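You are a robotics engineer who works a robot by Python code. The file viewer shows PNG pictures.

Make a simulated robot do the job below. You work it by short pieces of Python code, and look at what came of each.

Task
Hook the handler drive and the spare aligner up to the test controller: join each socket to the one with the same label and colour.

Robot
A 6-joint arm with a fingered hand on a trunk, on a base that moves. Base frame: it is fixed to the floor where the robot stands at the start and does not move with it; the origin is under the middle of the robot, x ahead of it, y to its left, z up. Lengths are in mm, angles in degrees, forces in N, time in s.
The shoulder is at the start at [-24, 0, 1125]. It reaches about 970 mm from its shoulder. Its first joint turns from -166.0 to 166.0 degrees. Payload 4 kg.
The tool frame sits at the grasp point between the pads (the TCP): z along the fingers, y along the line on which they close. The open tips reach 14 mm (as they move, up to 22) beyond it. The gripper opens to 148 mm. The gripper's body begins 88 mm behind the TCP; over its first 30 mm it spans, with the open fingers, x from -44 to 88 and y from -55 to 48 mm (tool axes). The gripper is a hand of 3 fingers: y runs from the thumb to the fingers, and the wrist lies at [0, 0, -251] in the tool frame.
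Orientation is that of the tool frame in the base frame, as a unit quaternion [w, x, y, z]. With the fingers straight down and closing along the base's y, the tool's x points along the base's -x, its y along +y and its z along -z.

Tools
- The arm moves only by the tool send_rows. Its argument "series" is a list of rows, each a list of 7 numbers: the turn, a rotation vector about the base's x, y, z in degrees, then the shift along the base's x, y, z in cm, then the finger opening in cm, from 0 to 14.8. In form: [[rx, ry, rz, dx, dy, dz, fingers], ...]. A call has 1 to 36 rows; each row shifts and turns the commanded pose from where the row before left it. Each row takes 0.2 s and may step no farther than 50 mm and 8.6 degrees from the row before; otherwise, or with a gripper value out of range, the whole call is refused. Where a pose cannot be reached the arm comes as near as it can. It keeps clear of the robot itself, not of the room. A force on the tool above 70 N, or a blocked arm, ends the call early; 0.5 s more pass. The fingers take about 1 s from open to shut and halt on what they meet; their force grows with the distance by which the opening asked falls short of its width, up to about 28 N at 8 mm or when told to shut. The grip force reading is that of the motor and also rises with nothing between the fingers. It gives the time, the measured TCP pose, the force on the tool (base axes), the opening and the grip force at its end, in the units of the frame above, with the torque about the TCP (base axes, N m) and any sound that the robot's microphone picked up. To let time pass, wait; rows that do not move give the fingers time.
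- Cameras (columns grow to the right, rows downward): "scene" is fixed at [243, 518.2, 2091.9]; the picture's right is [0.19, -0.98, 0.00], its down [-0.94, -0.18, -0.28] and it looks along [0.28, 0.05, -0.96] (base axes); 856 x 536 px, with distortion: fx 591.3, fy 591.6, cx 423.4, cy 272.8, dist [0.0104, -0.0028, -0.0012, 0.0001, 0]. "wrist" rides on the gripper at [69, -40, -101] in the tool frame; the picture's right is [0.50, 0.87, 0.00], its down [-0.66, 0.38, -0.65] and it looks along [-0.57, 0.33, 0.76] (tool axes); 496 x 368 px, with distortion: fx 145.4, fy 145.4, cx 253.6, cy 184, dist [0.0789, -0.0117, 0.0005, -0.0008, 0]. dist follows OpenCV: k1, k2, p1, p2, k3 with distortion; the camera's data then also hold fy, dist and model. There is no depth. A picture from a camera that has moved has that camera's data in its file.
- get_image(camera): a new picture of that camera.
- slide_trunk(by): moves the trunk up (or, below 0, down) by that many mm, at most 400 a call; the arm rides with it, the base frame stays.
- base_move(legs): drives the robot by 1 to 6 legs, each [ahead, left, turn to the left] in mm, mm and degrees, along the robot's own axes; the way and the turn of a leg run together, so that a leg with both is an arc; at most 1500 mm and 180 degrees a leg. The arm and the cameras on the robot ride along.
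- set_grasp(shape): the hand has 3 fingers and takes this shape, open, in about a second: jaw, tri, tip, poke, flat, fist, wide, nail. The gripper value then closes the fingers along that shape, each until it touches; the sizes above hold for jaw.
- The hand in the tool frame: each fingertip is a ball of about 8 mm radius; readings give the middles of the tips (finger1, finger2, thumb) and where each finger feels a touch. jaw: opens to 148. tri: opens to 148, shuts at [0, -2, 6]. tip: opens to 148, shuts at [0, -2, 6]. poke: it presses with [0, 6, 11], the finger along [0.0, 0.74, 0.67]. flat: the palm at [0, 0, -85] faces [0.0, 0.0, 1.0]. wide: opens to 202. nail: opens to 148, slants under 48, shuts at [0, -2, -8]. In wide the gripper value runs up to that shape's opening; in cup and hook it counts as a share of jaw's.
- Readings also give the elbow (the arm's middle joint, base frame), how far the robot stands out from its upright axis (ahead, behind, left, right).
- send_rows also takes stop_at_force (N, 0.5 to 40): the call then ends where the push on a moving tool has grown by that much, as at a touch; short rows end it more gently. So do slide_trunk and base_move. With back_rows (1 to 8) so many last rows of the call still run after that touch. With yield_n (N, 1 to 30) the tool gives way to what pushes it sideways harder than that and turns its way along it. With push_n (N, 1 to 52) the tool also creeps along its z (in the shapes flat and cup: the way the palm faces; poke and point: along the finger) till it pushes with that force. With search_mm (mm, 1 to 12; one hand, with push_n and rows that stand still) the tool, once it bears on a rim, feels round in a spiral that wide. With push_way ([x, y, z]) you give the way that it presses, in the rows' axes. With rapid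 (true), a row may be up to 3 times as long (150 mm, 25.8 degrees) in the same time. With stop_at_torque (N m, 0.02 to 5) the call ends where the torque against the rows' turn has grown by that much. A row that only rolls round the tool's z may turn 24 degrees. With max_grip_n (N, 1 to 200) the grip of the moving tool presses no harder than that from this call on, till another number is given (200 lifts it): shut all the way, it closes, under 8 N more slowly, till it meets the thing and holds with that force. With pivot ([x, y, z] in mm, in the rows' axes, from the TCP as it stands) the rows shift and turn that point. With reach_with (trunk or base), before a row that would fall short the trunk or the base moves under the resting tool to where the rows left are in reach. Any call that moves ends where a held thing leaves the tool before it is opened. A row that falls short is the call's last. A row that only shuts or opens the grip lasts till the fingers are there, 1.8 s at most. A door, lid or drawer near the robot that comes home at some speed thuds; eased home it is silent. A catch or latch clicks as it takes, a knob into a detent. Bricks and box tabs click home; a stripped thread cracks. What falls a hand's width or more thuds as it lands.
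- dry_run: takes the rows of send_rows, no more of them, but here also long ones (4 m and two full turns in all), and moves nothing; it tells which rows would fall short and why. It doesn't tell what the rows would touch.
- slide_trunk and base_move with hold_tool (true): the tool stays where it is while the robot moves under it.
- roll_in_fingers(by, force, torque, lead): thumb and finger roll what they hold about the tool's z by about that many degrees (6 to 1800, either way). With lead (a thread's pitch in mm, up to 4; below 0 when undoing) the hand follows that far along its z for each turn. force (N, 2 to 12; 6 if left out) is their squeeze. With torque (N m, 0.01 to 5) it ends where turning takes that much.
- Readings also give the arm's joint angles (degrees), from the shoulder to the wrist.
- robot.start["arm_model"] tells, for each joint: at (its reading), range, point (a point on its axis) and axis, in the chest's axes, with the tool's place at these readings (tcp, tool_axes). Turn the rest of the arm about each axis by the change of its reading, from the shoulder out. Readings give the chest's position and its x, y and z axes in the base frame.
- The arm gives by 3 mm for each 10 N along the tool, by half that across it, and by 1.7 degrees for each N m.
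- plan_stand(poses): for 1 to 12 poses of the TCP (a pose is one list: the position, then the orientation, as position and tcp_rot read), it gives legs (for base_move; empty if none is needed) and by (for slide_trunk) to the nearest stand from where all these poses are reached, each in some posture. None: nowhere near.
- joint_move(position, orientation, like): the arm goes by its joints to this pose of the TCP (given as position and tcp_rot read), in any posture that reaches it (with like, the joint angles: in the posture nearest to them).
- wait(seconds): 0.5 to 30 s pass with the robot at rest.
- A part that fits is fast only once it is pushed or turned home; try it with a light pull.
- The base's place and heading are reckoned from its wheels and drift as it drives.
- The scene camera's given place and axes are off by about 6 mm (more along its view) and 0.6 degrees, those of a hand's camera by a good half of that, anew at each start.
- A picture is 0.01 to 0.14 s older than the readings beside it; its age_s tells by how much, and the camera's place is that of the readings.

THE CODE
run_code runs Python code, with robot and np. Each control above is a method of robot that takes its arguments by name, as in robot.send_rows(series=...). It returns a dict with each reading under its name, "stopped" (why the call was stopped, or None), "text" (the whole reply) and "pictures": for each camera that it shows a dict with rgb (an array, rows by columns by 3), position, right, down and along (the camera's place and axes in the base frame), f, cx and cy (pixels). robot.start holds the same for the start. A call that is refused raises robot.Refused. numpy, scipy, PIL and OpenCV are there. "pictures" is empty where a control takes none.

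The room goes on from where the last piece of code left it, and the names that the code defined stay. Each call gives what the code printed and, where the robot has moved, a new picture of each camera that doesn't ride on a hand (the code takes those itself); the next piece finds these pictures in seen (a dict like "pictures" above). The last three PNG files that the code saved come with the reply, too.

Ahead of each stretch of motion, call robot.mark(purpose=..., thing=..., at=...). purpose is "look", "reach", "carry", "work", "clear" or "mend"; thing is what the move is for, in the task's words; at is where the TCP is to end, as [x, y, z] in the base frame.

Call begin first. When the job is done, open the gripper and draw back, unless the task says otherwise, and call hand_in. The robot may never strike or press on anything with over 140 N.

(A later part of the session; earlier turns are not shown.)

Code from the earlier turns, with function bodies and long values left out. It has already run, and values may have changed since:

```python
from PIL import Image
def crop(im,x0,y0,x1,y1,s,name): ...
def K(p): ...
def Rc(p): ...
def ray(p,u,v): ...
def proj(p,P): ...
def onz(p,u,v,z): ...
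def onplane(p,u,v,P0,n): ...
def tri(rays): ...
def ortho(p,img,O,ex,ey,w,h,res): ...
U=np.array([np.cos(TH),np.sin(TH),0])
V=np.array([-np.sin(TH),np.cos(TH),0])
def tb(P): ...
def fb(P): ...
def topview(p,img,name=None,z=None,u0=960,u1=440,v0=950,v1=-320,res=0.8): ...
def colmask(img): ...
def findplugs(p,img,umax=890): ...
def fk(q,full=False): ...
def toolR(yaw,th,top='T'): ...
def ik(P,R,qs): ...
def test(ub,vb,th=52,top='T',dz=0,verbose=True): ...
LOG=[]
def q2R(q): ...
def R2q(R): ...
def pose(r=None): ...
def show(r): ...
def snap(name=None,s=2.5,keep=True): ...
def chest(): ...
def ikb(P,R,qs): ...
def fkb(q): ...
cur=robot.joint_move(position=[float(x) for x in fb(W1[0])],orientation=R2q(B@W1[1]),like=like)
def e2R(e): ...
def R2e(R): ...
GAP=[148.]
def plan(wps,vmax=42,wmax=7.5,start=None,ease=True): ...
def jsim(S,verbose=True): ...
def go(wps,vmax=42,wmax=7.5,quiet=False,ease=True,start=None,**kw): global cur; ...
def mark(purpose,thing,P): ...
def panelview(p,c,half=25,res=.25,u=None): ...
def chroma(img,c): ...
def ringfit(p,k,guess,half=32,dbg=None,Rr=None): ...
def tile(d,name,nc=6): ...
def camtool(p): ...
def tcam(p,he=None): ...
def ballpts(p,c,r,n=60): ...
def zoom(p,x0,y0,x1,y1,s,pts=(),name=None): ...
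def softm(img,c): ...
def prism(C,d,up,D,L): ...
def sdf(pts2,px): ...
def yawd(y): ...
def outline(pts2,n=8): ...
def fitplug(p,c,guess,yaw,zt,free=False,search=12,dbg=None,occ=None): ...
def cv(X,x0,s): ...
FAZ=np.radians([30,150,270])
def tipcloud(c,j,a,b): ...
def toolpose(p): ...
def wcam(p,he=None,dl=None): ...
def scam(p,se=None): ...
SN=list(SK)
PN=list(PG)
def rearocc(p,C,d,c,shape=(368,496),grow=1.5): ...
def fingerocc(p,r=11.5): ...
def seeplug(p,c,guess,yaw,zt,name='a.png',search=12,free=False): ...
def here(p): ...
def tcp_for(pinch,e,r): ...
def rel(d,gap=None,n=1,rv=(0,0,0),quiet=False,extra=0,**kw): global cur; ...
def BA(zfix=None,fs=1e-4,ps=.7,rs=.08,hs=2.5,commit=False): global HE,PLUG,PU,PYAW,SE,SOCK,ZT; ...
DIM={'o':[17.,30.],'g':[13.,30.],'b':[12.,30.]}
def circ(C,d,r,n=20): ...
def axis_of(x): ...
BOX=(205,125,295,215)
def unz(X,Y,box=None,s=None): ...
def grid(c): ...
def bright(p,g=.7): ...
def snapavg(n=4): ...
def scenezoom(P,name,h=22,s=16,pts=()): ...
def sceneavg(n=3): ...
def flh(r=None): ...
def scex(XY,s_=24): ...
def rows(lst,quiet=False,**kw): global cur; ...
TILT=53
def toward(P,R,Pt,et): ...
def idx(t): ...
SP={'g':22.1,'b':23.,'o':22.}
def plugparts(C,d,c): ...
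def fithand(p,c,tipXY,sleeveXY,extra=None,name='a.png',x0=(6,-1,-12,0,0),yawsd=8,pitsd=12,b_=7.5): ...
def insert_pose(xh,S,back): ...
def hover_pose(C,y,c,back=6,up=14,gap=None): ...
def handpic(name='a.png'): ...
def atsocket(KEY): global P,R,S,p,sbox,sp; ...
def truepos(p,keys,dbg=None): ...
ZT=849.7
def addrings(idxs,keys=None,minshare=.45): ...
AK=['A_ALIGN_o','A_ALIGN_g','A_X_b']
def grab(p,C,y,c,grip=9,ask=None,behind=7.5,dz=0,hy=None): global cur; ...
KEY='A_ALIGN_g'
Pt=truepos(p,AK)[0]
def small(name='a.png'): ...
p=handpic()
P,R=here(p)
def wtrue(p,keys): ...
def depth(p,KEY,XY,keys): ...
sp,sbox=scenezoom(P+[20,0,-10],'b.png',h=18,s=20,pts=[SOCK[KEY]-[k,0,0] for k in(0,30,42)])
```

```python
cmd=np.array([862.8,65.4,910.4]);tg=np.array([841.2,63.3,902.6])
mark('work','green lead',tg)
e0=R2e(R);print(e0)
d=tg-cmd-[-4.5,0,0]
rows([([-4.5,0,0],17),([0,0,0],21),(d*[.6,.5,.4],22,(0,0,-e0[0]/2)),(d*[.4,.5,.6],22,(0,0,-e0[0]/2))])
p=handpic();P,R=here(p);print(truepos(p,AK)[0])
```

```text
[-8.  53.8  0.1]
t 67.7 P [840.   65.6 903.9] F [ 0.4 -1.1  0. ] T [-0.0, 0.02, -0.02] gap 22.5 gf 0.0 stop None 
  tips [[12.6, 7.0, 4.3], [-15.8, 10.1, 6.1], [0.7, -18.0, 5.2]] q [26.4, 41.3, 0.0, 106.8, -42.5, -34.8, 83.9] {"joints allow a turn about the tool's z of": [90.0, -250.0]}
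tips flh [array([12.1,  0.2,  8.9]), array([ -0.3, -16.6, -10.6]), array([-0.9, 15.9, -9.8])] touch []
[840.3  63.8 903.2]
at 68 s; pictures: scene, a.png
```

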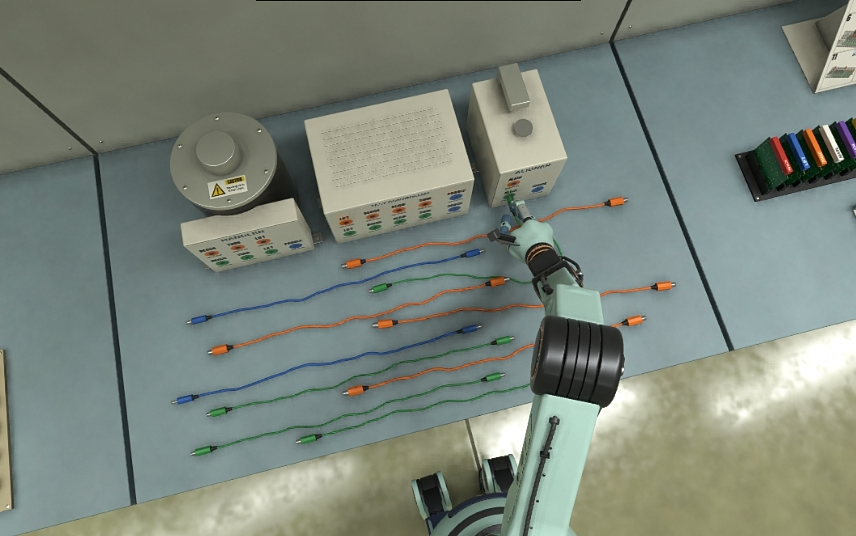

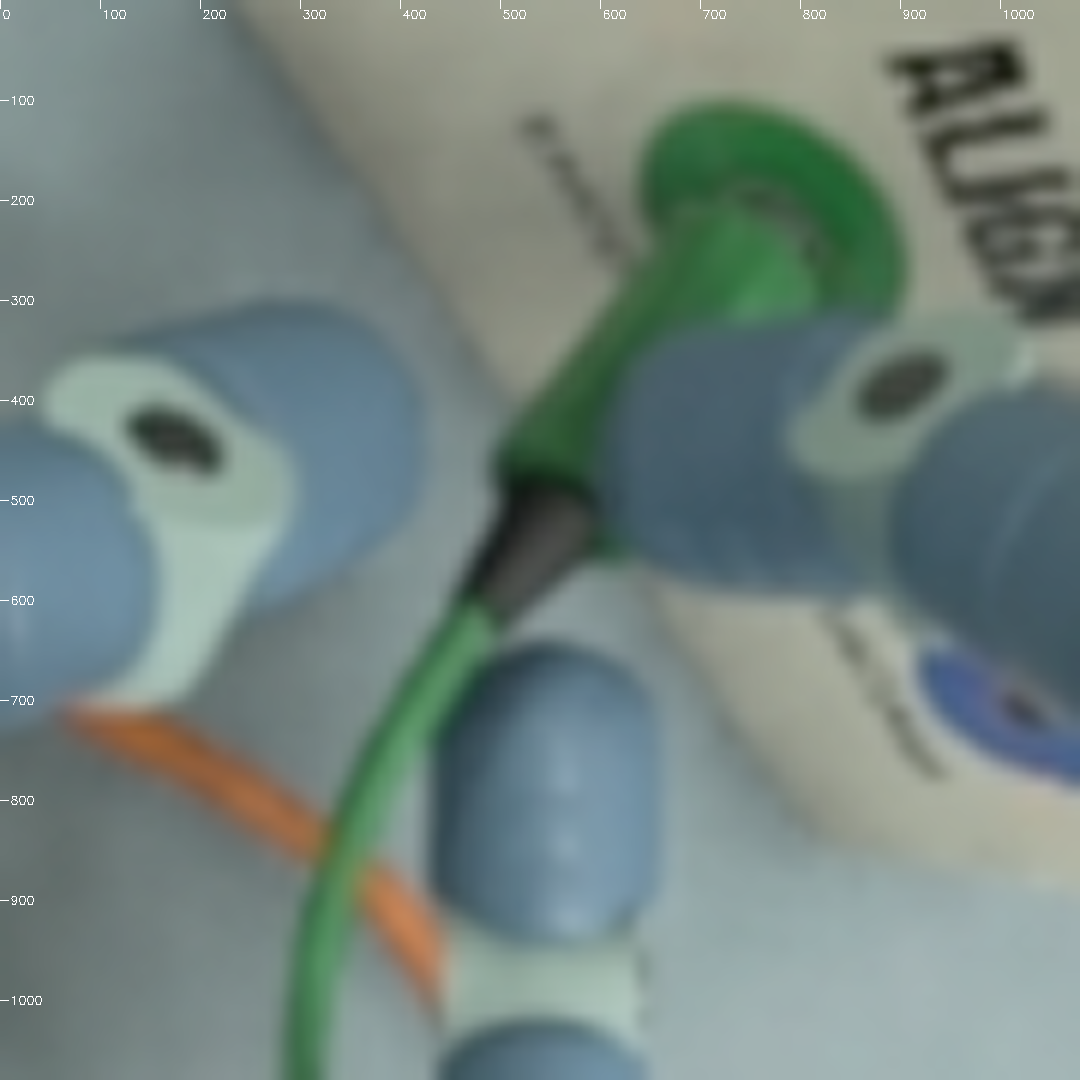

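```python
print(depth(p,KEY,(482,612),AK))
rows([([1,-.4,-.5],0),([0,0,0],0),([0,0,0],0)],max_grip_n=12)
p=snapavg();Image.fromarray(zoom(bright(p),*BOX,7)).save('b.png')
rows([([2,0,0],0)]*7,stop_at_force=22)
print(cur['text'])
p=handpic();P,R=here(p);print(truepos(p,AK)[0])
```

```text
(np.float64(5.3), array([ 0.6, -0.4]))
t 68.7 P [840.9  63.7 902.9] F [-0.4 -0.5  0. ] T [-0.0, -0.03, -0.03] gap 10.0 gf 6.7 stop None 
  tips [[14.1, 7.9, 5.2], [-9.7, 6.3, 5.7], [-0.6, -11.5, 5.8]] q [26.4, 41.5, 0.0, 106.6, -42.5, -34.8, 83.9] {'mean force': [-0.46, -0.44, 0.37], 'touch': [[9.6, 4.9, 9.7], [-4.5, 1.5, 6.1], [-0.9, -4.1, 5.9]], "joints allow a turn about the tool's z of": [80.0, -250.0]}
tips flh [array([13.9,  0.2,  9.8]), array([  1.4, -10.3,  -7.6]), array([ 0.9,  9.7, -8.5])] touch [array([14.2,  0.6,  2.8]), array([ 3. , -3.5, -6.2]), array([ 3. ,  3.1, -5.8])]
t 70.5 P [847.   62.9 905.5] F [-16.1   1.3   4.6] T [0.02, -0.08, 0.04] gap 10.5 gf 11.3 stop None 
  tips [[12.2, 5.4, 3.8], [-9.1, 3.4, 5.9], [0.0, -10.8, 4.5]] q [26.1, 41.9, 0.0, 104.8, -43.4, -33.6, 85.4] {'touch': [[10.1, 4.0, 13.0], [-6.0, 1.8, 4.8], [-0.8, -5.9, 5.8]], "joints allow a turn about the tool's z of": [80.0, -260.0], 'heard': 'snap'}
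tips flh [array([11. ,  1.4,  8.3]), array([ 1. , -7.5, -8.5]), array([ 0.3,  9.4, -7. ])] touch [array([16.8,  1.6,  0.8]), array([ 1.2, -4.6, -6.3]), array([ 2.4,  4.7, -6.4])]
time: 70.5
position: [741.8, 413.7, 905.5]
tcp_rot: [0.021, 0.791, 0.41, 0.454]
contact_force: [-15.1, -5.6, 4.6]
torque: [0.05, -0.06, 0.04]
finger_gap: 10.5
grasp_force: 11.3
shape: jaw
fingertips: [[12.2, 5.4, 3.8], [-9.1, 3.4, 5.9], [0.0, -10.8, 4.5]]
touch: [[10.1, 4.0, 13.0], [-6.0, 1.8, 4.8], [-0.8, -5.9, 5.8]]
joint angles: [26.1, 41.9, 0.0, 104.8, -43.4, -33.6, 85.4]
elbow: [370.2, 349.7, 1346.0]
joints allow a turn about the tool's z of: [80.0, -260.0]
trunk travel left (down, up): [-275.0, 42.0]
robot x, y, heading: [88.1, 352.5, 25.4]
stands out: [643.0, 279.0, 394.0, 274.0]
chest position: [37.4, 326.6, 1129.2]
chest axes: [[0.8972, 0.422, -0.1304], [-0.4257, 0.9049, -0.0002], [0.1179, 0.0557, 0.9915]]
heard: snap
[848.4  62.6 904.9]
at 71 s; pictures: scene, b.png, a.png
```

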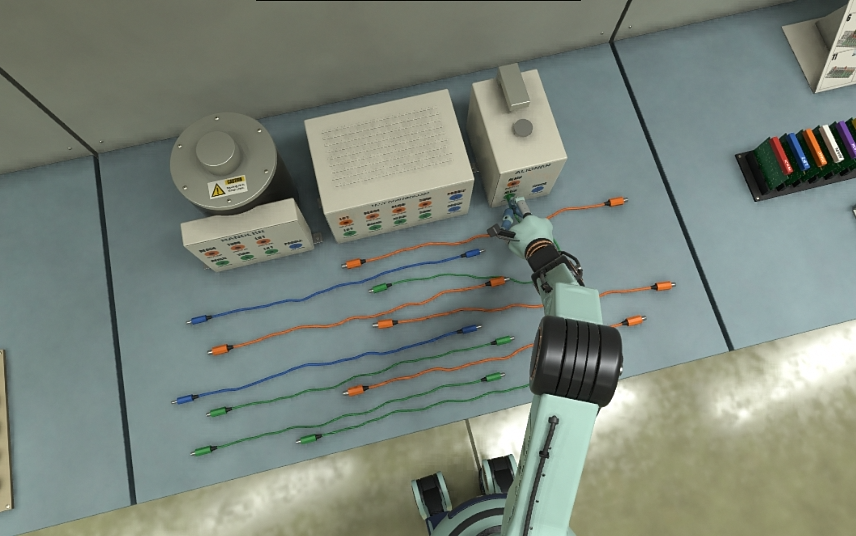

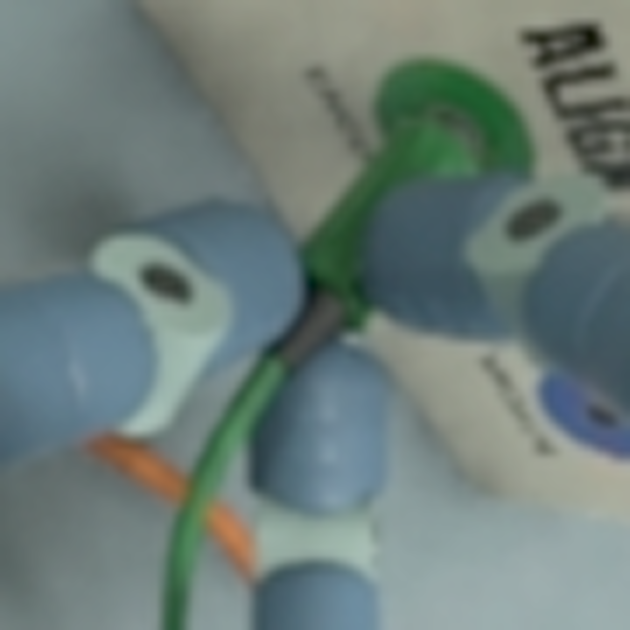

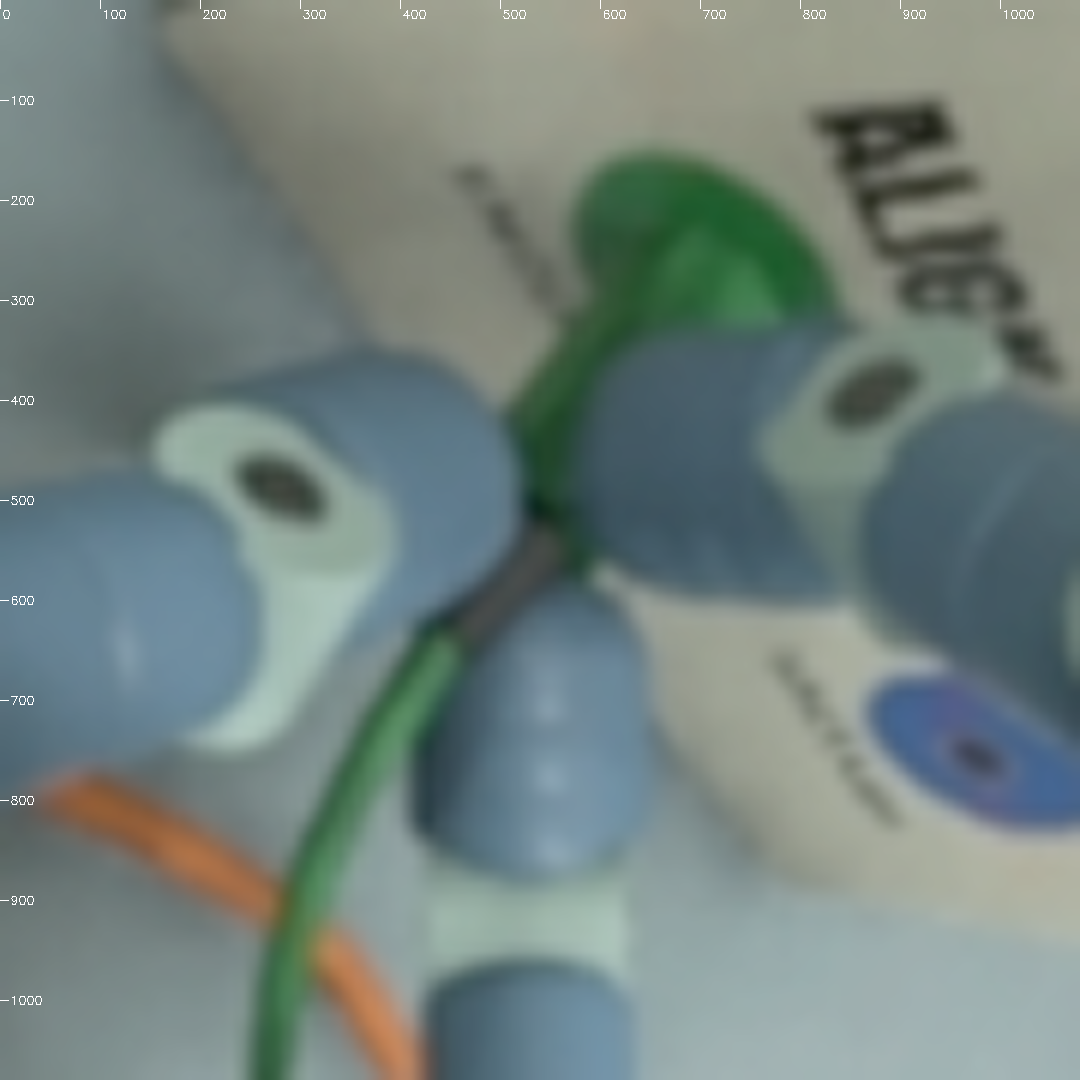

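```python
print(depth(p,KEY,(443,640),AK))
def survey(name='a.png'):
    s=sceneavg();topview(s,s['rgb'],name,z=ZT+7,u0=930,u1=440,v0=920,v1=-300);return s
sp=survey()
for k in PN: print(k,PLUG[k],end='; ')
```

```text
(np.float64(0.7), array([-0.1,  0. ]))
1L [827.9 420.2 858.2]; 1R [ 828.  -176.9  858.2]; 2L [785.5 763.8 855.7]; 2R [789.3 167.2 855.7]; 3L [761.5 378.7 856.2]; 3R [ 762.5 -218.4  856.2]; 4L [711.3 730.3 858.2]; 4R [714.9 132.8 858.2]; 5L [683.3 385.6 858.2]; 5R [ 620.9 -208.1  858.2]; 6L [628.8 814.8 855.7]; 6R [630.2 218.4 855.7]; 7L [587.8 752.6 856.2]; 7R [590.  155.7 856.2]; 8L [563.  474.6 858.2]; 8R [ 564.5 -123.1  858.2]; 9L [520.2 792.9 856.2]; 9R [522.2 196.1 856.2]; 10L [492.6 586.1 856.2]; 10R [497.1 -10.6 856.2];
at 71 s; pictures: a.png
```

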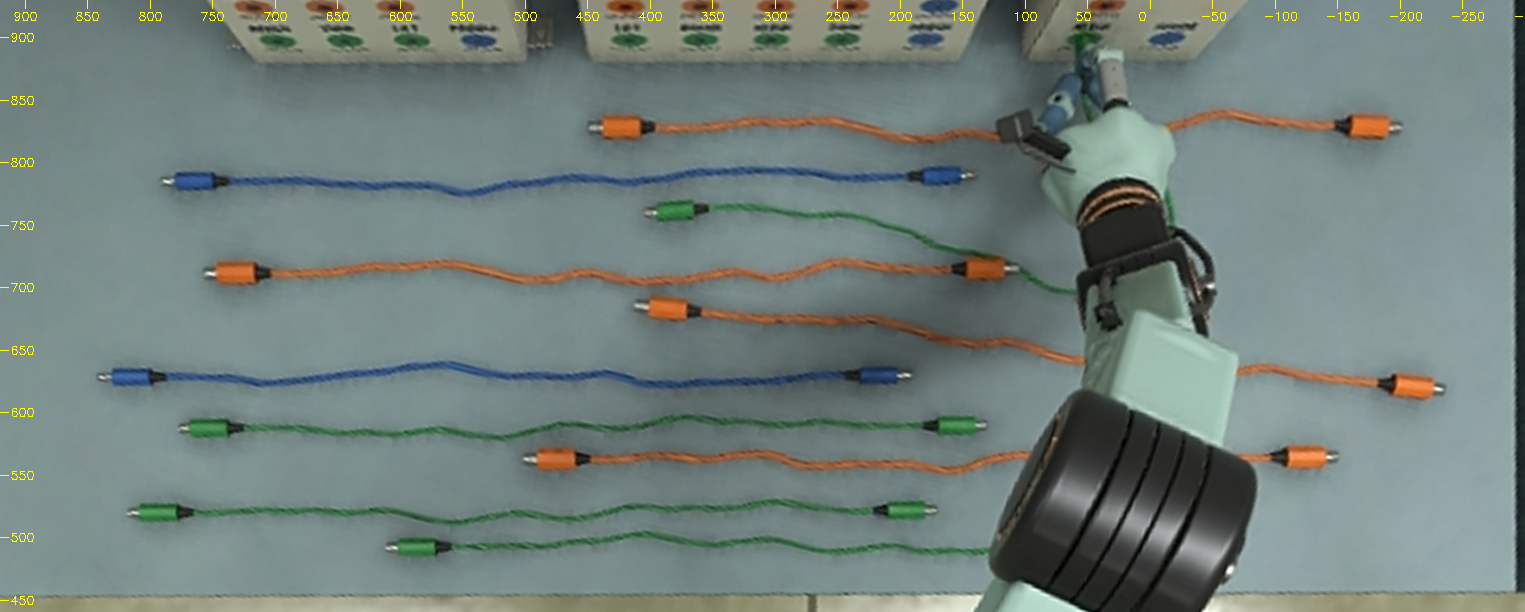

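```python
IN={'A_ALIGN_g'}
def handspheres(gap):
    rr=gap/2+7.3;S=[]
    for j in range(3):
        e=np.array([np.cos(FAZ[j]),np.sin(FAZ[j]),0]);tipc=e*rr+[0,0,6];dj=e*(rr+16)+[0,0,-4.5];kn=e*min(60,41+rr*.48)+[0,0,-35];bs=e*34+[0,0,-85]
        S+=[(tipc,9),(dj,9),((dj+kn)/2,9),(kn,11),((kn+bs)/2,11),(bs,14)]
    S+=[(np.array([0,0,z]),44) for z in(-132,-160,-190)]+[(np.array([0,0,-251]),58),(np.array([76,-42,-114]),19),(np.array([60,-33,-135]),10)]
    return np.array([s[0] for s in S],float),np.array([s[1] for s in S],float)
def clear(S,skip=()):
    best=dict(panel=1e3,table=1e3,plugs=1e3)
    for a,b in zip(S[:-1],S[1:]):
        for s in((a+b)/2,b):
            c,r_=handspheres(s[6]);W=s[:3]+c@e2R(s[3:6]).T
            lo=np.array([883.5,-45,0]);hi=np.array([1200,722,1035]);dv=np.maximum(np.maximum(lo-W,W-hi),0)
            best['panel']=min(best['panel'],(np.linalg.norm(dv,axis=1)-r_).min());best['table']=min(best['table'],(W[:,2]-r_-ZT).min())
            for k in IN-set(skip):
                Q=np.c_[np.clip(W[:,0],835,884),np.tile(SOCK[k][1:],(len(W),1))];best['plugs']=min(best['plugs'],(np.linalg.norm(W-Q,axis=1)-r_-8).min())
    return {k:round(float(v)) for k,v in best.items()}
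def check(wps,start,skip=(),vmax=42,wmax=7.5):
    rw,S_=plan(wps,vmax,wmax,start=start);j=jsim(S_,False);c=clear(S_,skip);print(len(rw),'rows; joint step,err,min q5,q',*j,c);return j,c
def release(c):
    """take the push off and open; returns the start pose for the next path"""
    P,R=pose();F=tb(cur['contact_force']);g=DIM[c][0]+11
    b=min(9,max(3,-F[0]*.45))
    mark('clear',NAME[c],P+[-12,0,10])
    rows([([-b,0,0],g-5),([-1,0,0],g)],quiet=True)
    return pose()
NAME={'g':'green lead','b':'blue lead','o':'orange lead'}
C=PLUG['2R'].copy();y=-89.5;hy=-85
Ph,e,g=hover_pose(C,hy,'b')
st=release('g');P=st[0]
wps=[(P+[-14,0,14],(0,55,0),25,.7),([805,120,940],(-40,62,1),g),(Ph+[0,3,14],(hy+3,54,2.5),g),(Ph,e,g,.6)]
j,cl=check(wps,st,skip=IN)
if j[1]<1 and cl['panel']>3:
    mark('reach','blue lead',Ph);go(wps,start=st)
    p=snapavg();C,y=seeplug(p,'b',C,y,ZT,search=6,name='b.png');crop(p['rgb'],100,40,400,280,3,'w.png')
```

```text
16 rows; joint step,err,min q5,q 18.0 0.0 35.0 [-10.  50.  87. 115. -63.  22.] {'panel': 13, 'table': 13, 'plugs': 1000}
t 75.4 P [786.9 178.3 884.9] F [-0.   0.1 -0.5] T [0.01, 0.02, 0.02] gap 26.2 gf 0.1 stop None 
  tips [[18.2, 10.8, 6.1], [-19.2, 9.4, 5.6], [-0.2, -20.4, 6.5]] q [-9.3, 49.8, 0.0, 87.1, 114.7, -62.6, 22.4] {"joints allow a turn about the tool's z of": [150.0, -190.0]}
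plug [791.1 170.5 855.7] -90.4 [] 0.194
at 75 s; pictures: scene, b.png, w.png
```

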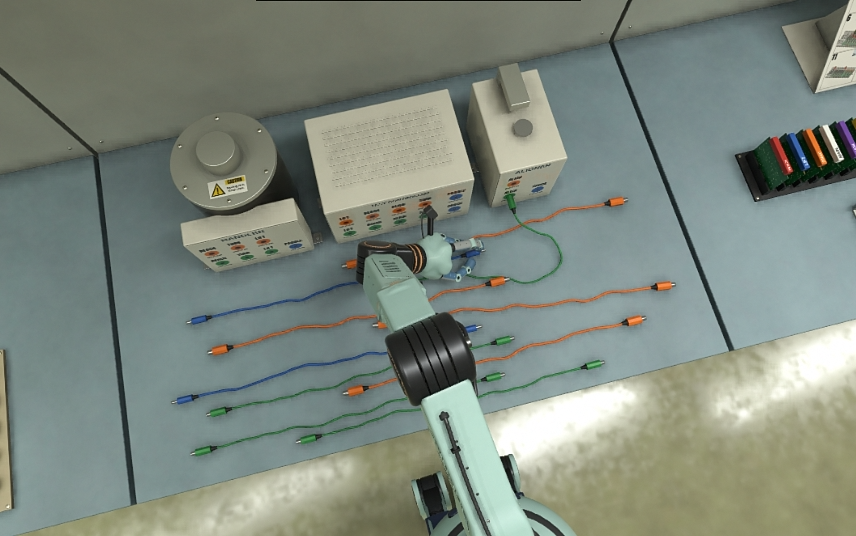

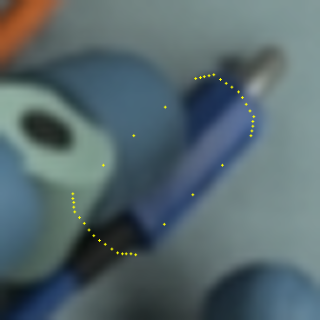

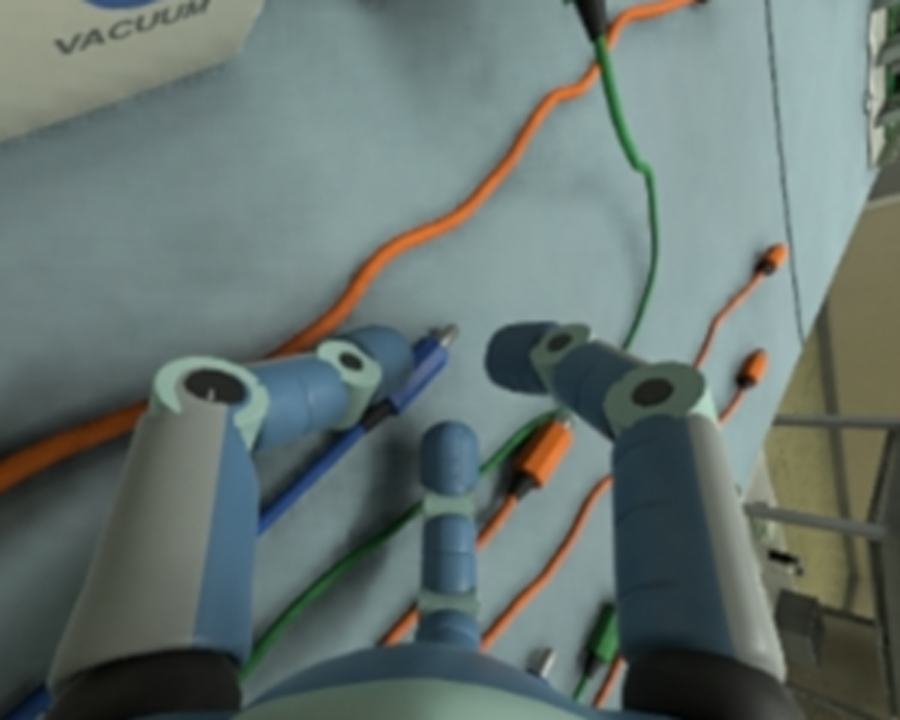

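```python
def softm(img,c):
    f=img.astype(np.float32)+2;s=f.sum(2);r_,g_,b_=f[...,0]/s,f[...,1]/s,f[...,2]/s
    if c=='o': return np.clip((r_-g_-0.0)/.18,0,1)
    if c=='g': return np.clip((g_-np.maximum(r_,b_)-.04)/.12,0,1)
    return np.clip((b_-g_-.6*(g_-r_)-.01)/.08,0,1)
C,y=seeplug(p,'b',PLUG['2R'],-89.5,ZT,search=3,name='b.png')
w=wcam(p);a=tb(onz(w,*unz(449,335,(100,40),3),ZT+6));b=tb(onz(w,*unz(364,427,(100,40),3),ZT+6));print(a,b,b+(a-b)/np.linalg.norm(a-b)*26,np.linalg.norm(a-b))
ASK={'g':(14,11),'b':(13,10),'o':(20,17)}
def grab(p,C,y,c,behind=7.5,hy=None,dz=0):
    global cur,OFF
    gap=GAP[0];e=(y if hy is None else hy,TILT,2.5);pin=np.array([C[0],C[1],ZT+8.4+dz])-yawd(y)*behind
    rc=(DIM[c][0]/2+7)/.866;ask=ASK[c][0]
    Pg=tcp_for(pin,e,gap/2+7.3);Pc=tcp_for(pin,e,rc);Pg[:2]=Pc[:2]
    rw,S_=plan([(Pg+[0,0,5],e,gap),(Pg,e,gap,.6)],9,3,start=here(p),ease=False)
    h=Pc[2]-Pg[2]
    rw+=[[0,0,0,0,0,float(h/20),gap/10],[0,0,0,0,0,float(h/20),ask/10],[0,0,0,0,0,-.1,ask/10],[0,0,0,0,0,-.15,ask/10],[0,0,0,0,0,0,ask/10]]
    mark('reach',NAME[c],Pc);cur=robot.send_rows(series=rw,max_grip_n=9);GAP[0]=ask;show(cur);flh()
    return Pc-[0,0,2.5],e2R(e)      # the commanded pose
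BOX=(222,130,282,200);ZS=12
def handpic(name='a.png'):
    p=snapavg();Image.fromarray(grid(zoom(bright(p,.65),*BOX,ZS))).save(name);return p
```

```text
plug [790.2 169.5 855.7] -89.0 [] 0.079
[790.1 144.3 855.7] [788.4 194.2 855.7] [789.3 168.2 855.7] 49.95141748962901
at 75 s; pictures: b.png
```

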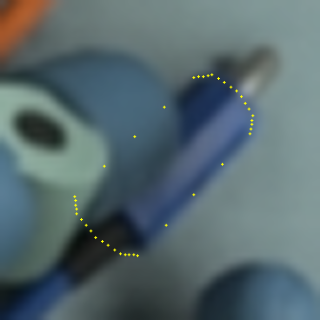

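```python
SP['b']=23.7;STC={'g':26.,'b':27.,'o':26.7};ST=STC['b']
C=np.array([789.8,168.7,ZT+6]);y=-88.5
st=grab(p,C,y,'b',hy=-86)
p=handpic();P,R=here(p);print(P,st[0],[(P+R@np.array(t))[2].round(1) for t in cur['fingertips']])
```

```text
t 77.5 P [791.  178.5 867.6] F [ 2.4 -0.1  2.3] T [-0.0, -0.03, 0.01] gap 14.2 gf 6.4 stop None 
  tips [[5.9, 2.9, 2.9], [-11.2, 8.4, 4.4], [-0.1, -13.1, 5.3]] q [-9.2, 52.9, 0.0, 84.3, 114.8, -63.4, 23.1] {'touch': [None, [-7.5, 2.6, 5.0], [-4.6, -11.0, 9.7]], "joints allow a turn about the tool's z of": [150.0, -190.0]}
tips flh [array([6.3, 0.4, 3.5]), array([  0.2, -12.9,  -7. ]), array([ 0.2, 11.3, -8.5])] touch [None, array([ 0.9, -6. , -7.2]), array([  2. ,   7.2, -13.4])]
[790.  178.7 866.7] [789.1 176.7 865.4] [np.float64(870.2), np.float64(859.1), np.float64(858.7)]
at 77 s; pictures: scene, a.png
```

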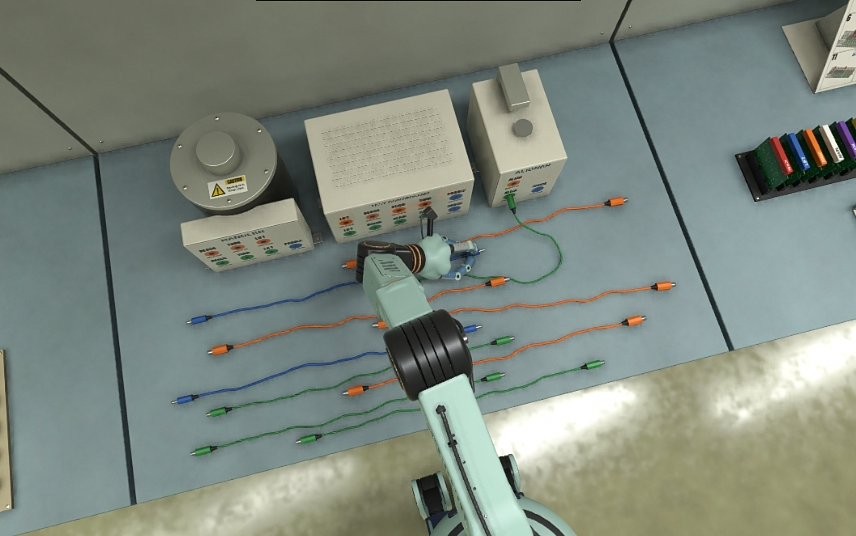

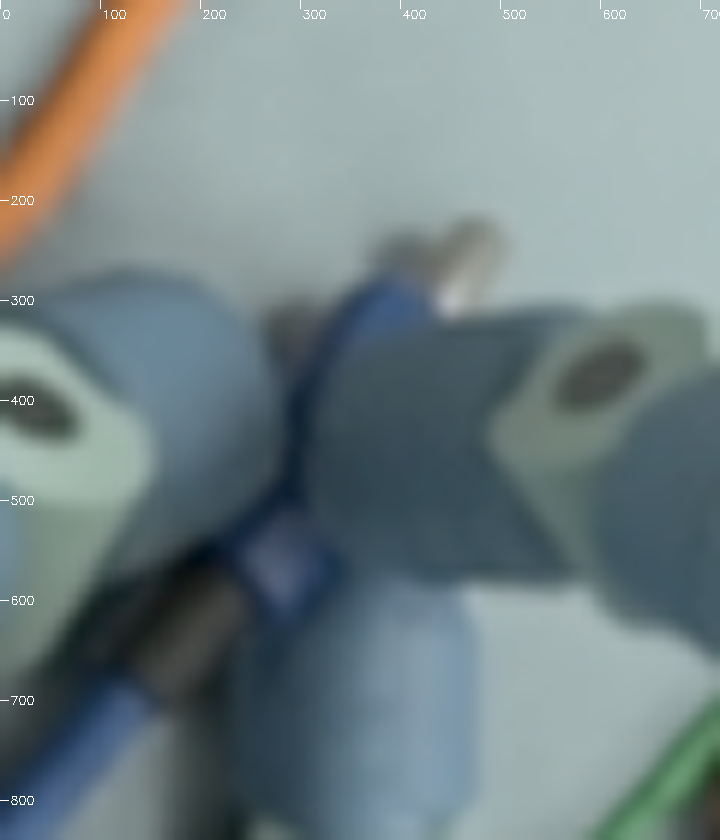

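```python
def near(KEY): return [k for k in SN if k[0]==KEY[0] and abs(SOCK[k][1]-SOCK[KEY][1])<130]
def atsocket(KEY,wide=False):
    global p,P,R,sp,sbox,Pt
    p=handpic();P,R=here(p);sp,sbox=scenezoom(P+[33,0,-12],'b.png',h=13,s=16)
    t=truepos(p,near(KEY));Pt=t[0];print('true',*t)
    if wide: crop(p['rgb'],100,0,496,260,2,'w.png')
c='b';KEY='A_X_b'
xh=fithand(p,c,(470,252),(135,690),name=None,b_=7)
Pi,ei=insert_pose(xh,SOCK[KEY],6);g=ASK[c][1];GAP[0]=g
wps=[(st[0]+[-1,-6,22],(-85,54,2),g,.7),([785,80,940],(-58,60,1),g),([805,0,935],(-18,60,0),g),(Pi,ei,g,.7)]
j,cl=check(wps,st,vmax=36,wmax=7)
mark('carry',NAME[c],Pi);go(wps,36,7,start=st,max_grip_n=7.5);flh()
atsocket(KEY,True)
```

```text
centre [  9.4  -0.8 -10.6] yaw,pitch [1.4 2.2] sd [0.6 0.6 1.1 1.  1.4] tip [36.4 -0.1 -9.6] | pair dist 24.2 axis below pair 3.2 pinch from rear 5.9 res [-0.   0.   0.  -0.  -0.  -0.2  0.2  0.2]
16 rows; joint step,err,min q5,q 16.0 0.0 30.0 [ 32.  43.  99. -60. -30.  99.] {'panel': 11, 'table': 4, 'plugs': 19}
t 81.2 P [842.3   3.1 908.9] F [ 0.3 -0.7 -0.9] T [0.02, 0.0, 0.0] gap 14.3 gf 3.2 stop None 
  tips [[7.8, 3.9, 2.5], [-11.7, 6.2, 5.1], [0.1, -14.3, 5.7]] q [31.7, 42.8, 0.0, 99.2, -58.3, -30.2, 97.8] {'touch': [None, [-9.4, 1.9, 6.2], [-4.3, -10.1, 5.3]], "joints allow a turn about the tool's z of": [70.0, -270.0]}
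tips flh [array([7.2, 0.5, 5.4]), array([ -0.2, -11.2,  -8.7]), array([ 0.3, 12.4, -9.1])] touch [None, array([ 0.6, -6.3, -9.5]), array([ -1. ,   6.6, -10.2])]
true [842.1   3.3 909.6] [ 0.2  0.3 -0.4] ['A_ALIGN_o', 'A_ALIGN_g', 'A_X_b'] [ 0.  -0.3  0.2  0.7 -0.6 -0.6]
at 83 s; pictures: scene, a.png, b.png, w.png
```

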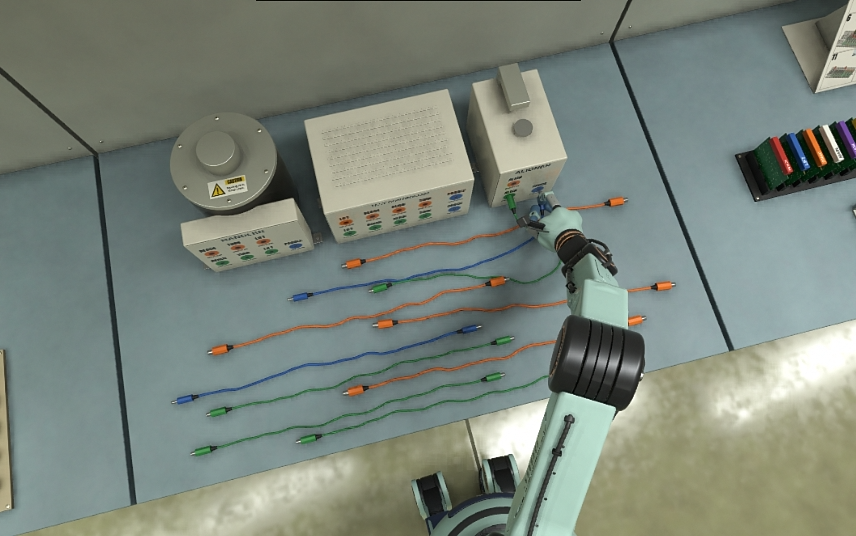

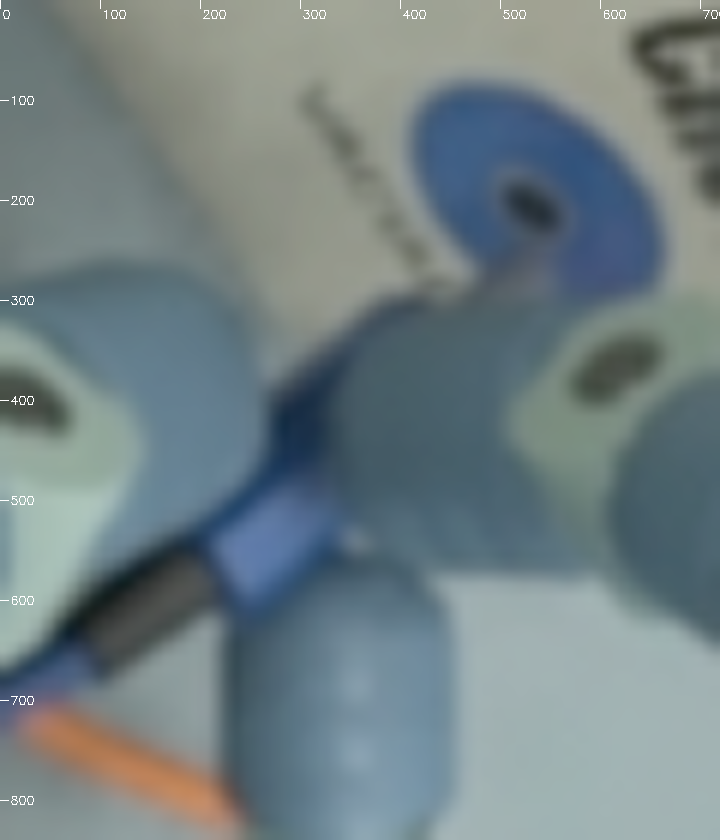

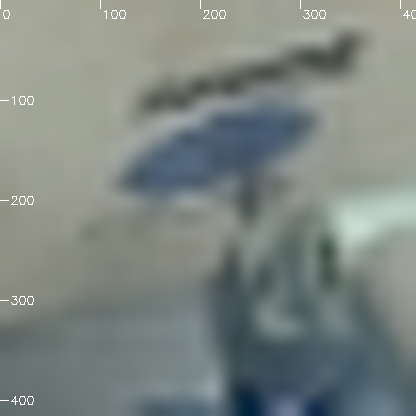

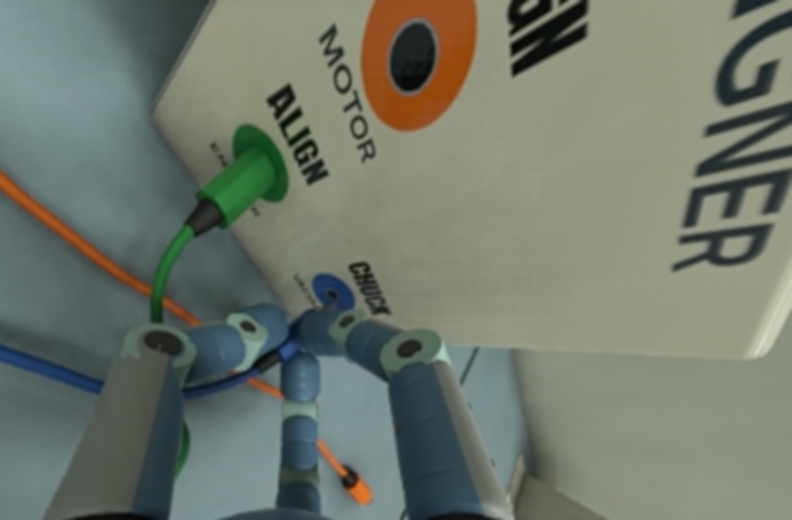

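```python
xh=fithand(p,c,(516,274),(85,660),name='c.png',b_=6.5,yawsd=15)
C_,d=axis_of(xh);print(Pt+R@(C_+ST*d),SOCK[KEY],np.round(R@d,3).tolist(),(proj(sp,fb(Pt+R@(C_+23*d)))[0]-sbox[:2]+.5)*16,(proj(sp,fb(SOCK[KEY]))[0]-sbox[:2]+.5)*16)
p2=handpic('b.png')
```

```text
centre [ 8.6 -0.1 -9.3] yaw,pitch [-4.6 11.5] sd [0.6 0.6 1.1 1.  1.8] tip [35.  -2.2 -3.9] | pair dist 23.7 axis below pair 2.0 pinch from rear 6.7 res [-0.1  0.   0.1 -0.   0.1 -0.3 -0.3  1. ]
[876.9   0.2 904.6] [884.   -0.1 898.6] [0.98, -0.102, 0.169] [242.  207.1] [216. 149.]
at 84 s; pictures: c.png, b.png
```

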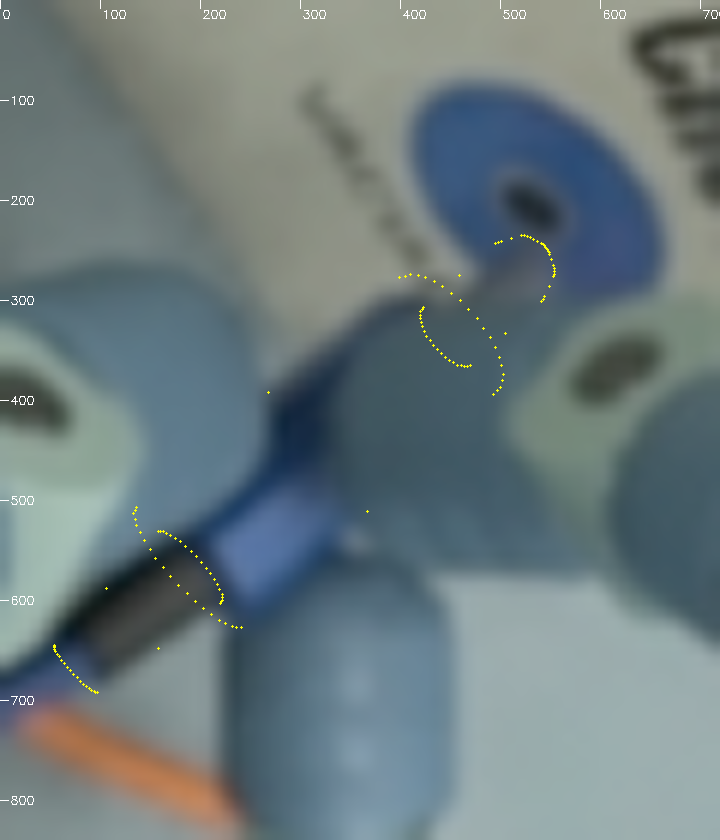

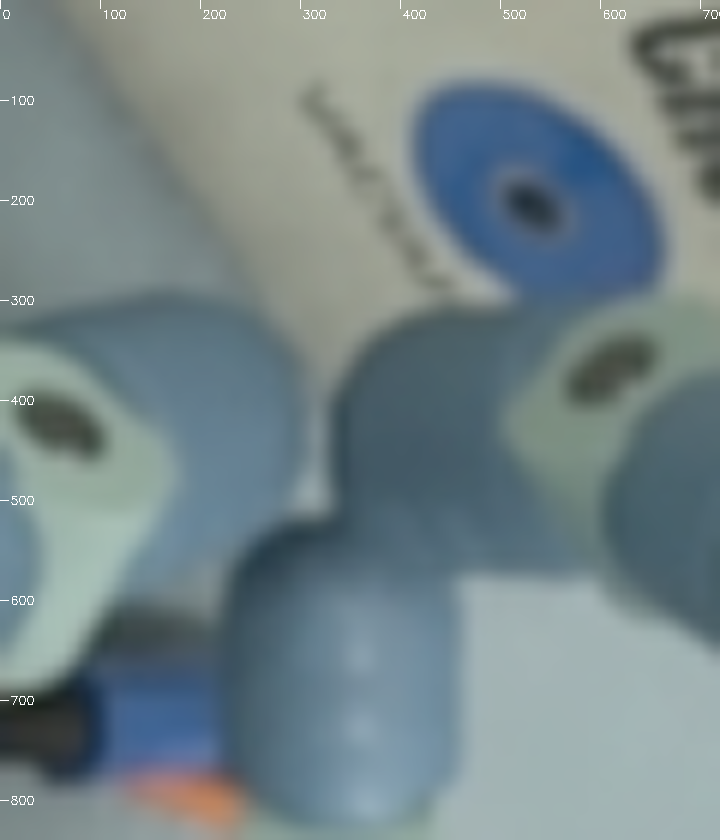

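```python
p=snapavg();w=wcam(p)
topview(w,bright(p)['rgb'],'b.png',z=ZT+6,u0=900,u1=740,v0=150,v1=-120,res=.3)
sp=survey()
```

```text
at 84 s; pictures: b.png, a.png
```

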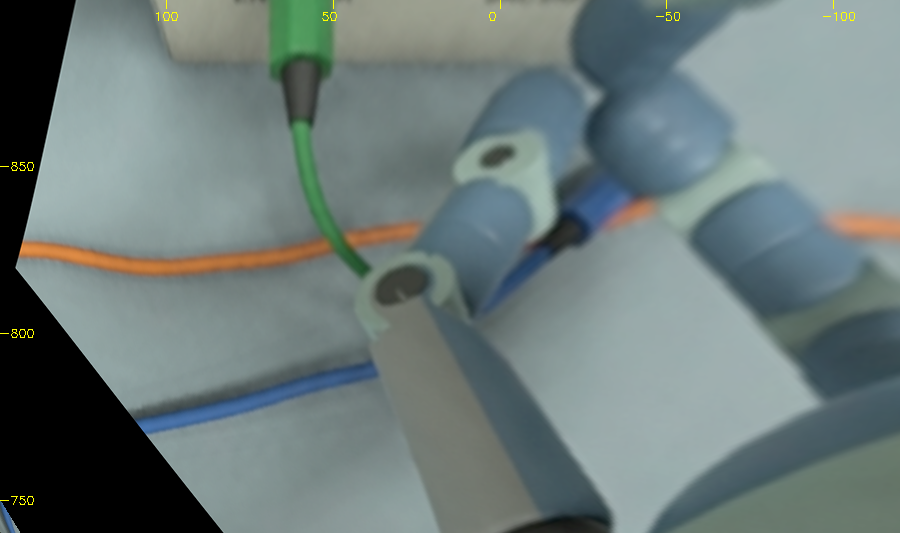

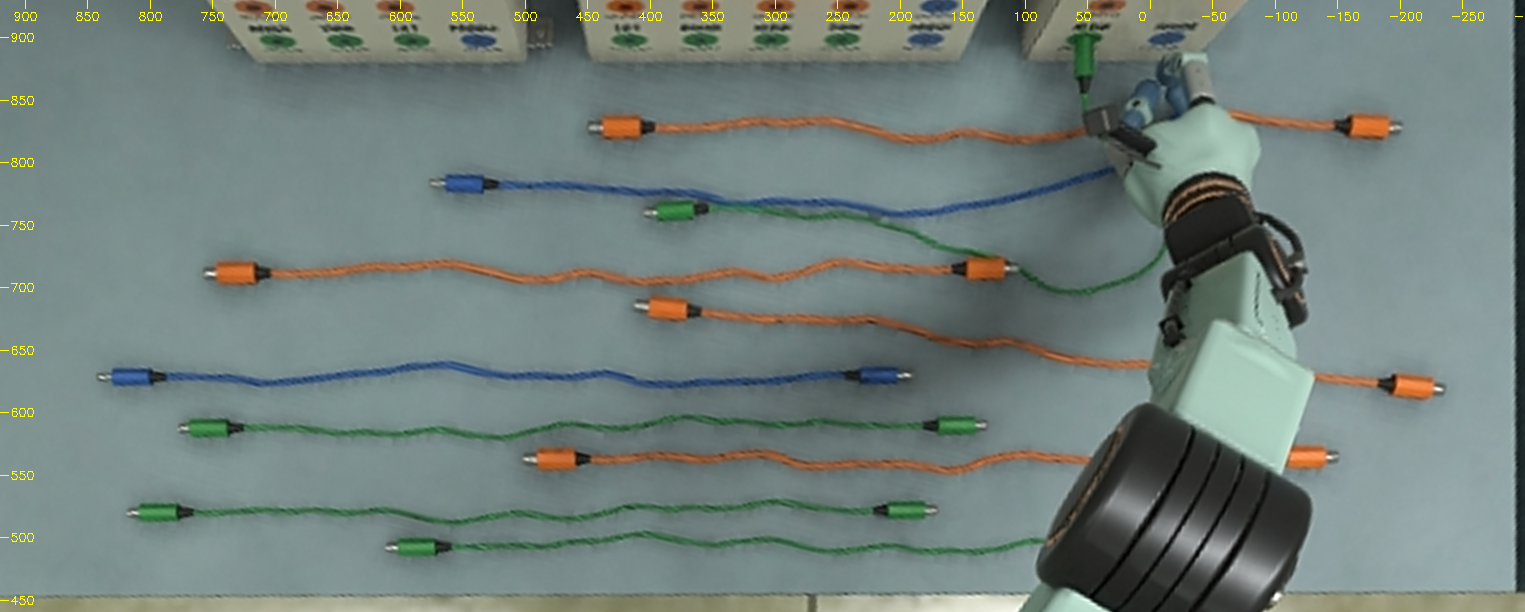

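```python
def hover_pose(C,y,c,back=6,up=16,gap=None,left=5):
    gap=gap or DIM[c][0]+15;e=(y,TILT,2.5);pin=np.array([C[0],C[1],ZT+9+up])-yawd(y)*(8+back)+yawd(y+90)*left
    return tcp_for(pin,e,gap/2+7.3),e,gap
C=np.array([839,-31,ZT+8]);y=-53
Ph,e,g=hover_pose(C,y+3,'b',up=18,left=3);st=pose();GAP[0]=10
wps=[([832,-14,906],(-25,55,1),22),(Ph,e,g)]
check(wps,st)
mark('mend',NAME[c],Ph);go(wps,30,7.5,start=st)
p=snapavg();sp=sceneavg()
def twoviews(C,dzs=(0,4),name='a.png'):
    w=wcam(p);out=[]
    for dz in dzs:
        out.append(np.hstack([grid(ortho(cam,bright(cam)['rgb'],fb([C[0]+40,C[1]+40,ZT+DIM[c][0]/2+dz]),-V,-U,400,400,.2)) for cam in (w,sp)]))
    Image.fromarray(np.vstack(out)).save(name)
twoviews(C)
```

```text
8 rows; joint step,err,min q5,q 16.0 0.0 29.0 [ 17.  45.  99.  53. -30.  36.] {'panel': 19, 'table': 17, 'plugs': 2}
t 86.1 P [833.4 -19.1 889.6] F [0.2 0.1 0.4] T [-0.03, 0.0, -0.01] gap 26.6 gf 0.0 stop None 
  tips [[18.6, 10.5, 5.8], [-18.2, 11.0, 6.7], [0.0, -21.5, 6.1]] q [17.1, 44.9, 0.0, 98.7, 53.1, -29.1, 35.7] {"joints allow a turn about the tool's z of": [130.0, -210.0]}
at 86 s; pictures: scene, a.png
```

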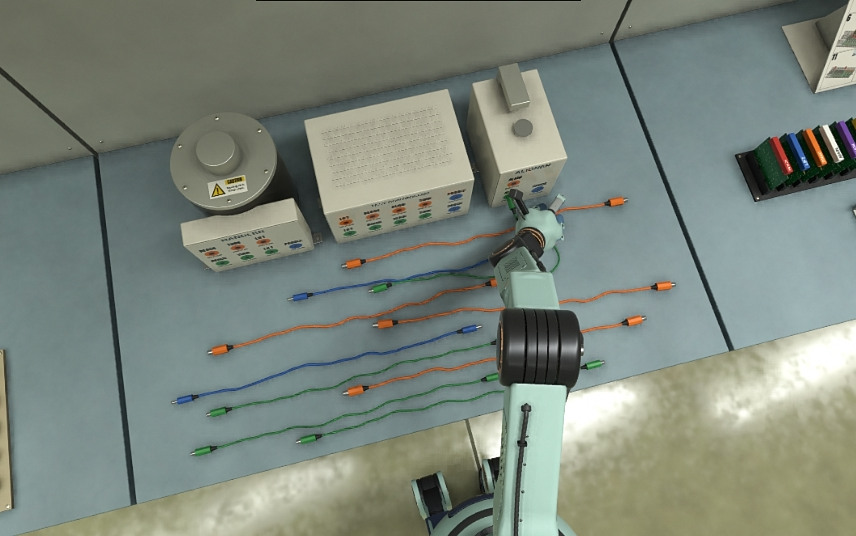

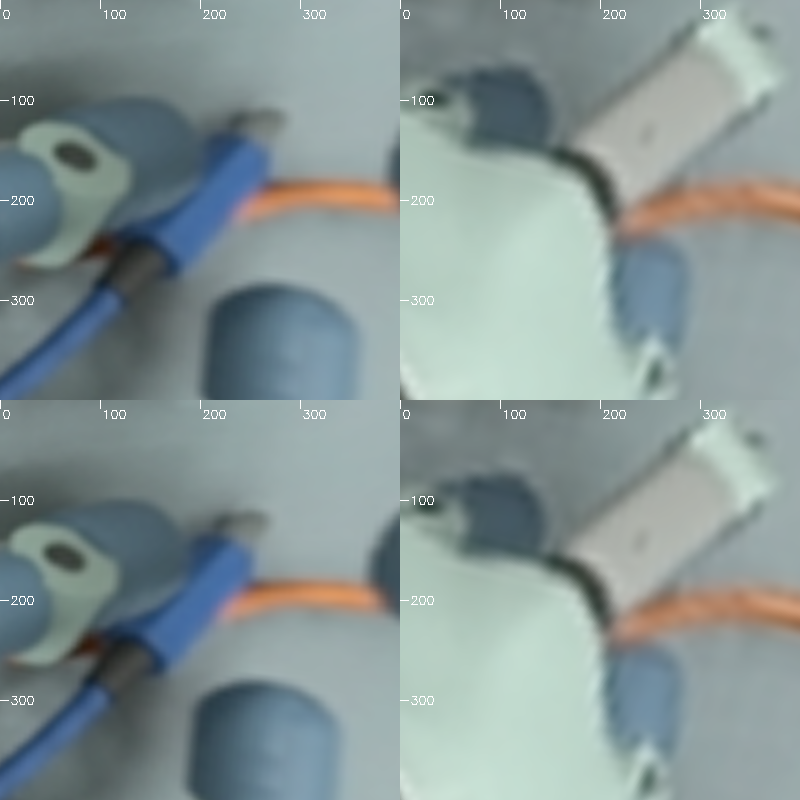

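```python
def handpic(name='a.png'):
    p=snap();Image.fromarray(grid(zoom(bright(p,.65),*BOX,ZS))).save(name,compress_level=1);return p
y=-49.7;pinch=np.array([834.2,-20.9,0]);C=pinch+yawd(y)*7.5
e=(y,TILT,2.5);pin=np.array([*pinch[:2],ZT+8.6]);gap=GAP[0]
Pg=tcp_for(pin,e,gap/2+7.3);Pc=tcp_for(pin,e,15);Pg[:2]=Pc[:2]
rw,S_=plan([(Pg+[0,0,8],e,gap),(Pg,e,gap,.6)],9,3,start=here(p),ease=False);h=Pc[2]-Pg[2]
rw+=[[0,0,0,0,0,float(h/20),gap/10],[0,0,0,0,0,float(h/20),1.2],[0,0,0,0,0,0,1.2],[0,0,0,0,0,0,1.2]]
mark('mend',NAME[c],Pc);cur=robot.send_rows(series=rw,max_grip_n=9);GAP[0]=12;show(cur);flh();st=(Pc,e2R(e))
p=handpic();P,R=here(p);print(P,st[0],[(P+R@np.array(t))[2].round(1) for t in cur['fingertips']])
```

```text
t 88.0 P [834.1 -20.5 869.1] F [-0.3  0.   0.4] T [0.0, 0.01, -0.01] gap 13.8 gf 5.2 stop None 
  tips [[8.5, 4.8, 2.9], [-11.7, 8.8, 4.4], [0.4, -12.9, 4.7]] q [17.2, 47.8, 0.0, 97.8, 49.7, -30.6, 39.6] {'mean force': [-0.16, -0.07, 1.41], 'touch': [[3.7, 2.8, 7.1], [-9.2, 4.5, 5.5], [-2.0, -7.7, 5.3]], "joints allow a turn about the tool's z of": [130.0, -210.0]}
tips flh [array([8.2, 0.1, 6.1]), array([  0.1, -13.5,  -7.2]), array([ 0.1, 11.4, -7.7])] touch [array([ 8.4, -0.6, -0.6]), array([ 1. , -8.5, -7.9]), array([ 0.9,  5.7, -7.6])]
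[834.8 -21.3 869. ] [833.5 -20.8 868.1] [np.float64(875.1), np.float64(861.2), np.float64(861.9)]
at 88 s; pictures: scene, a.png
```

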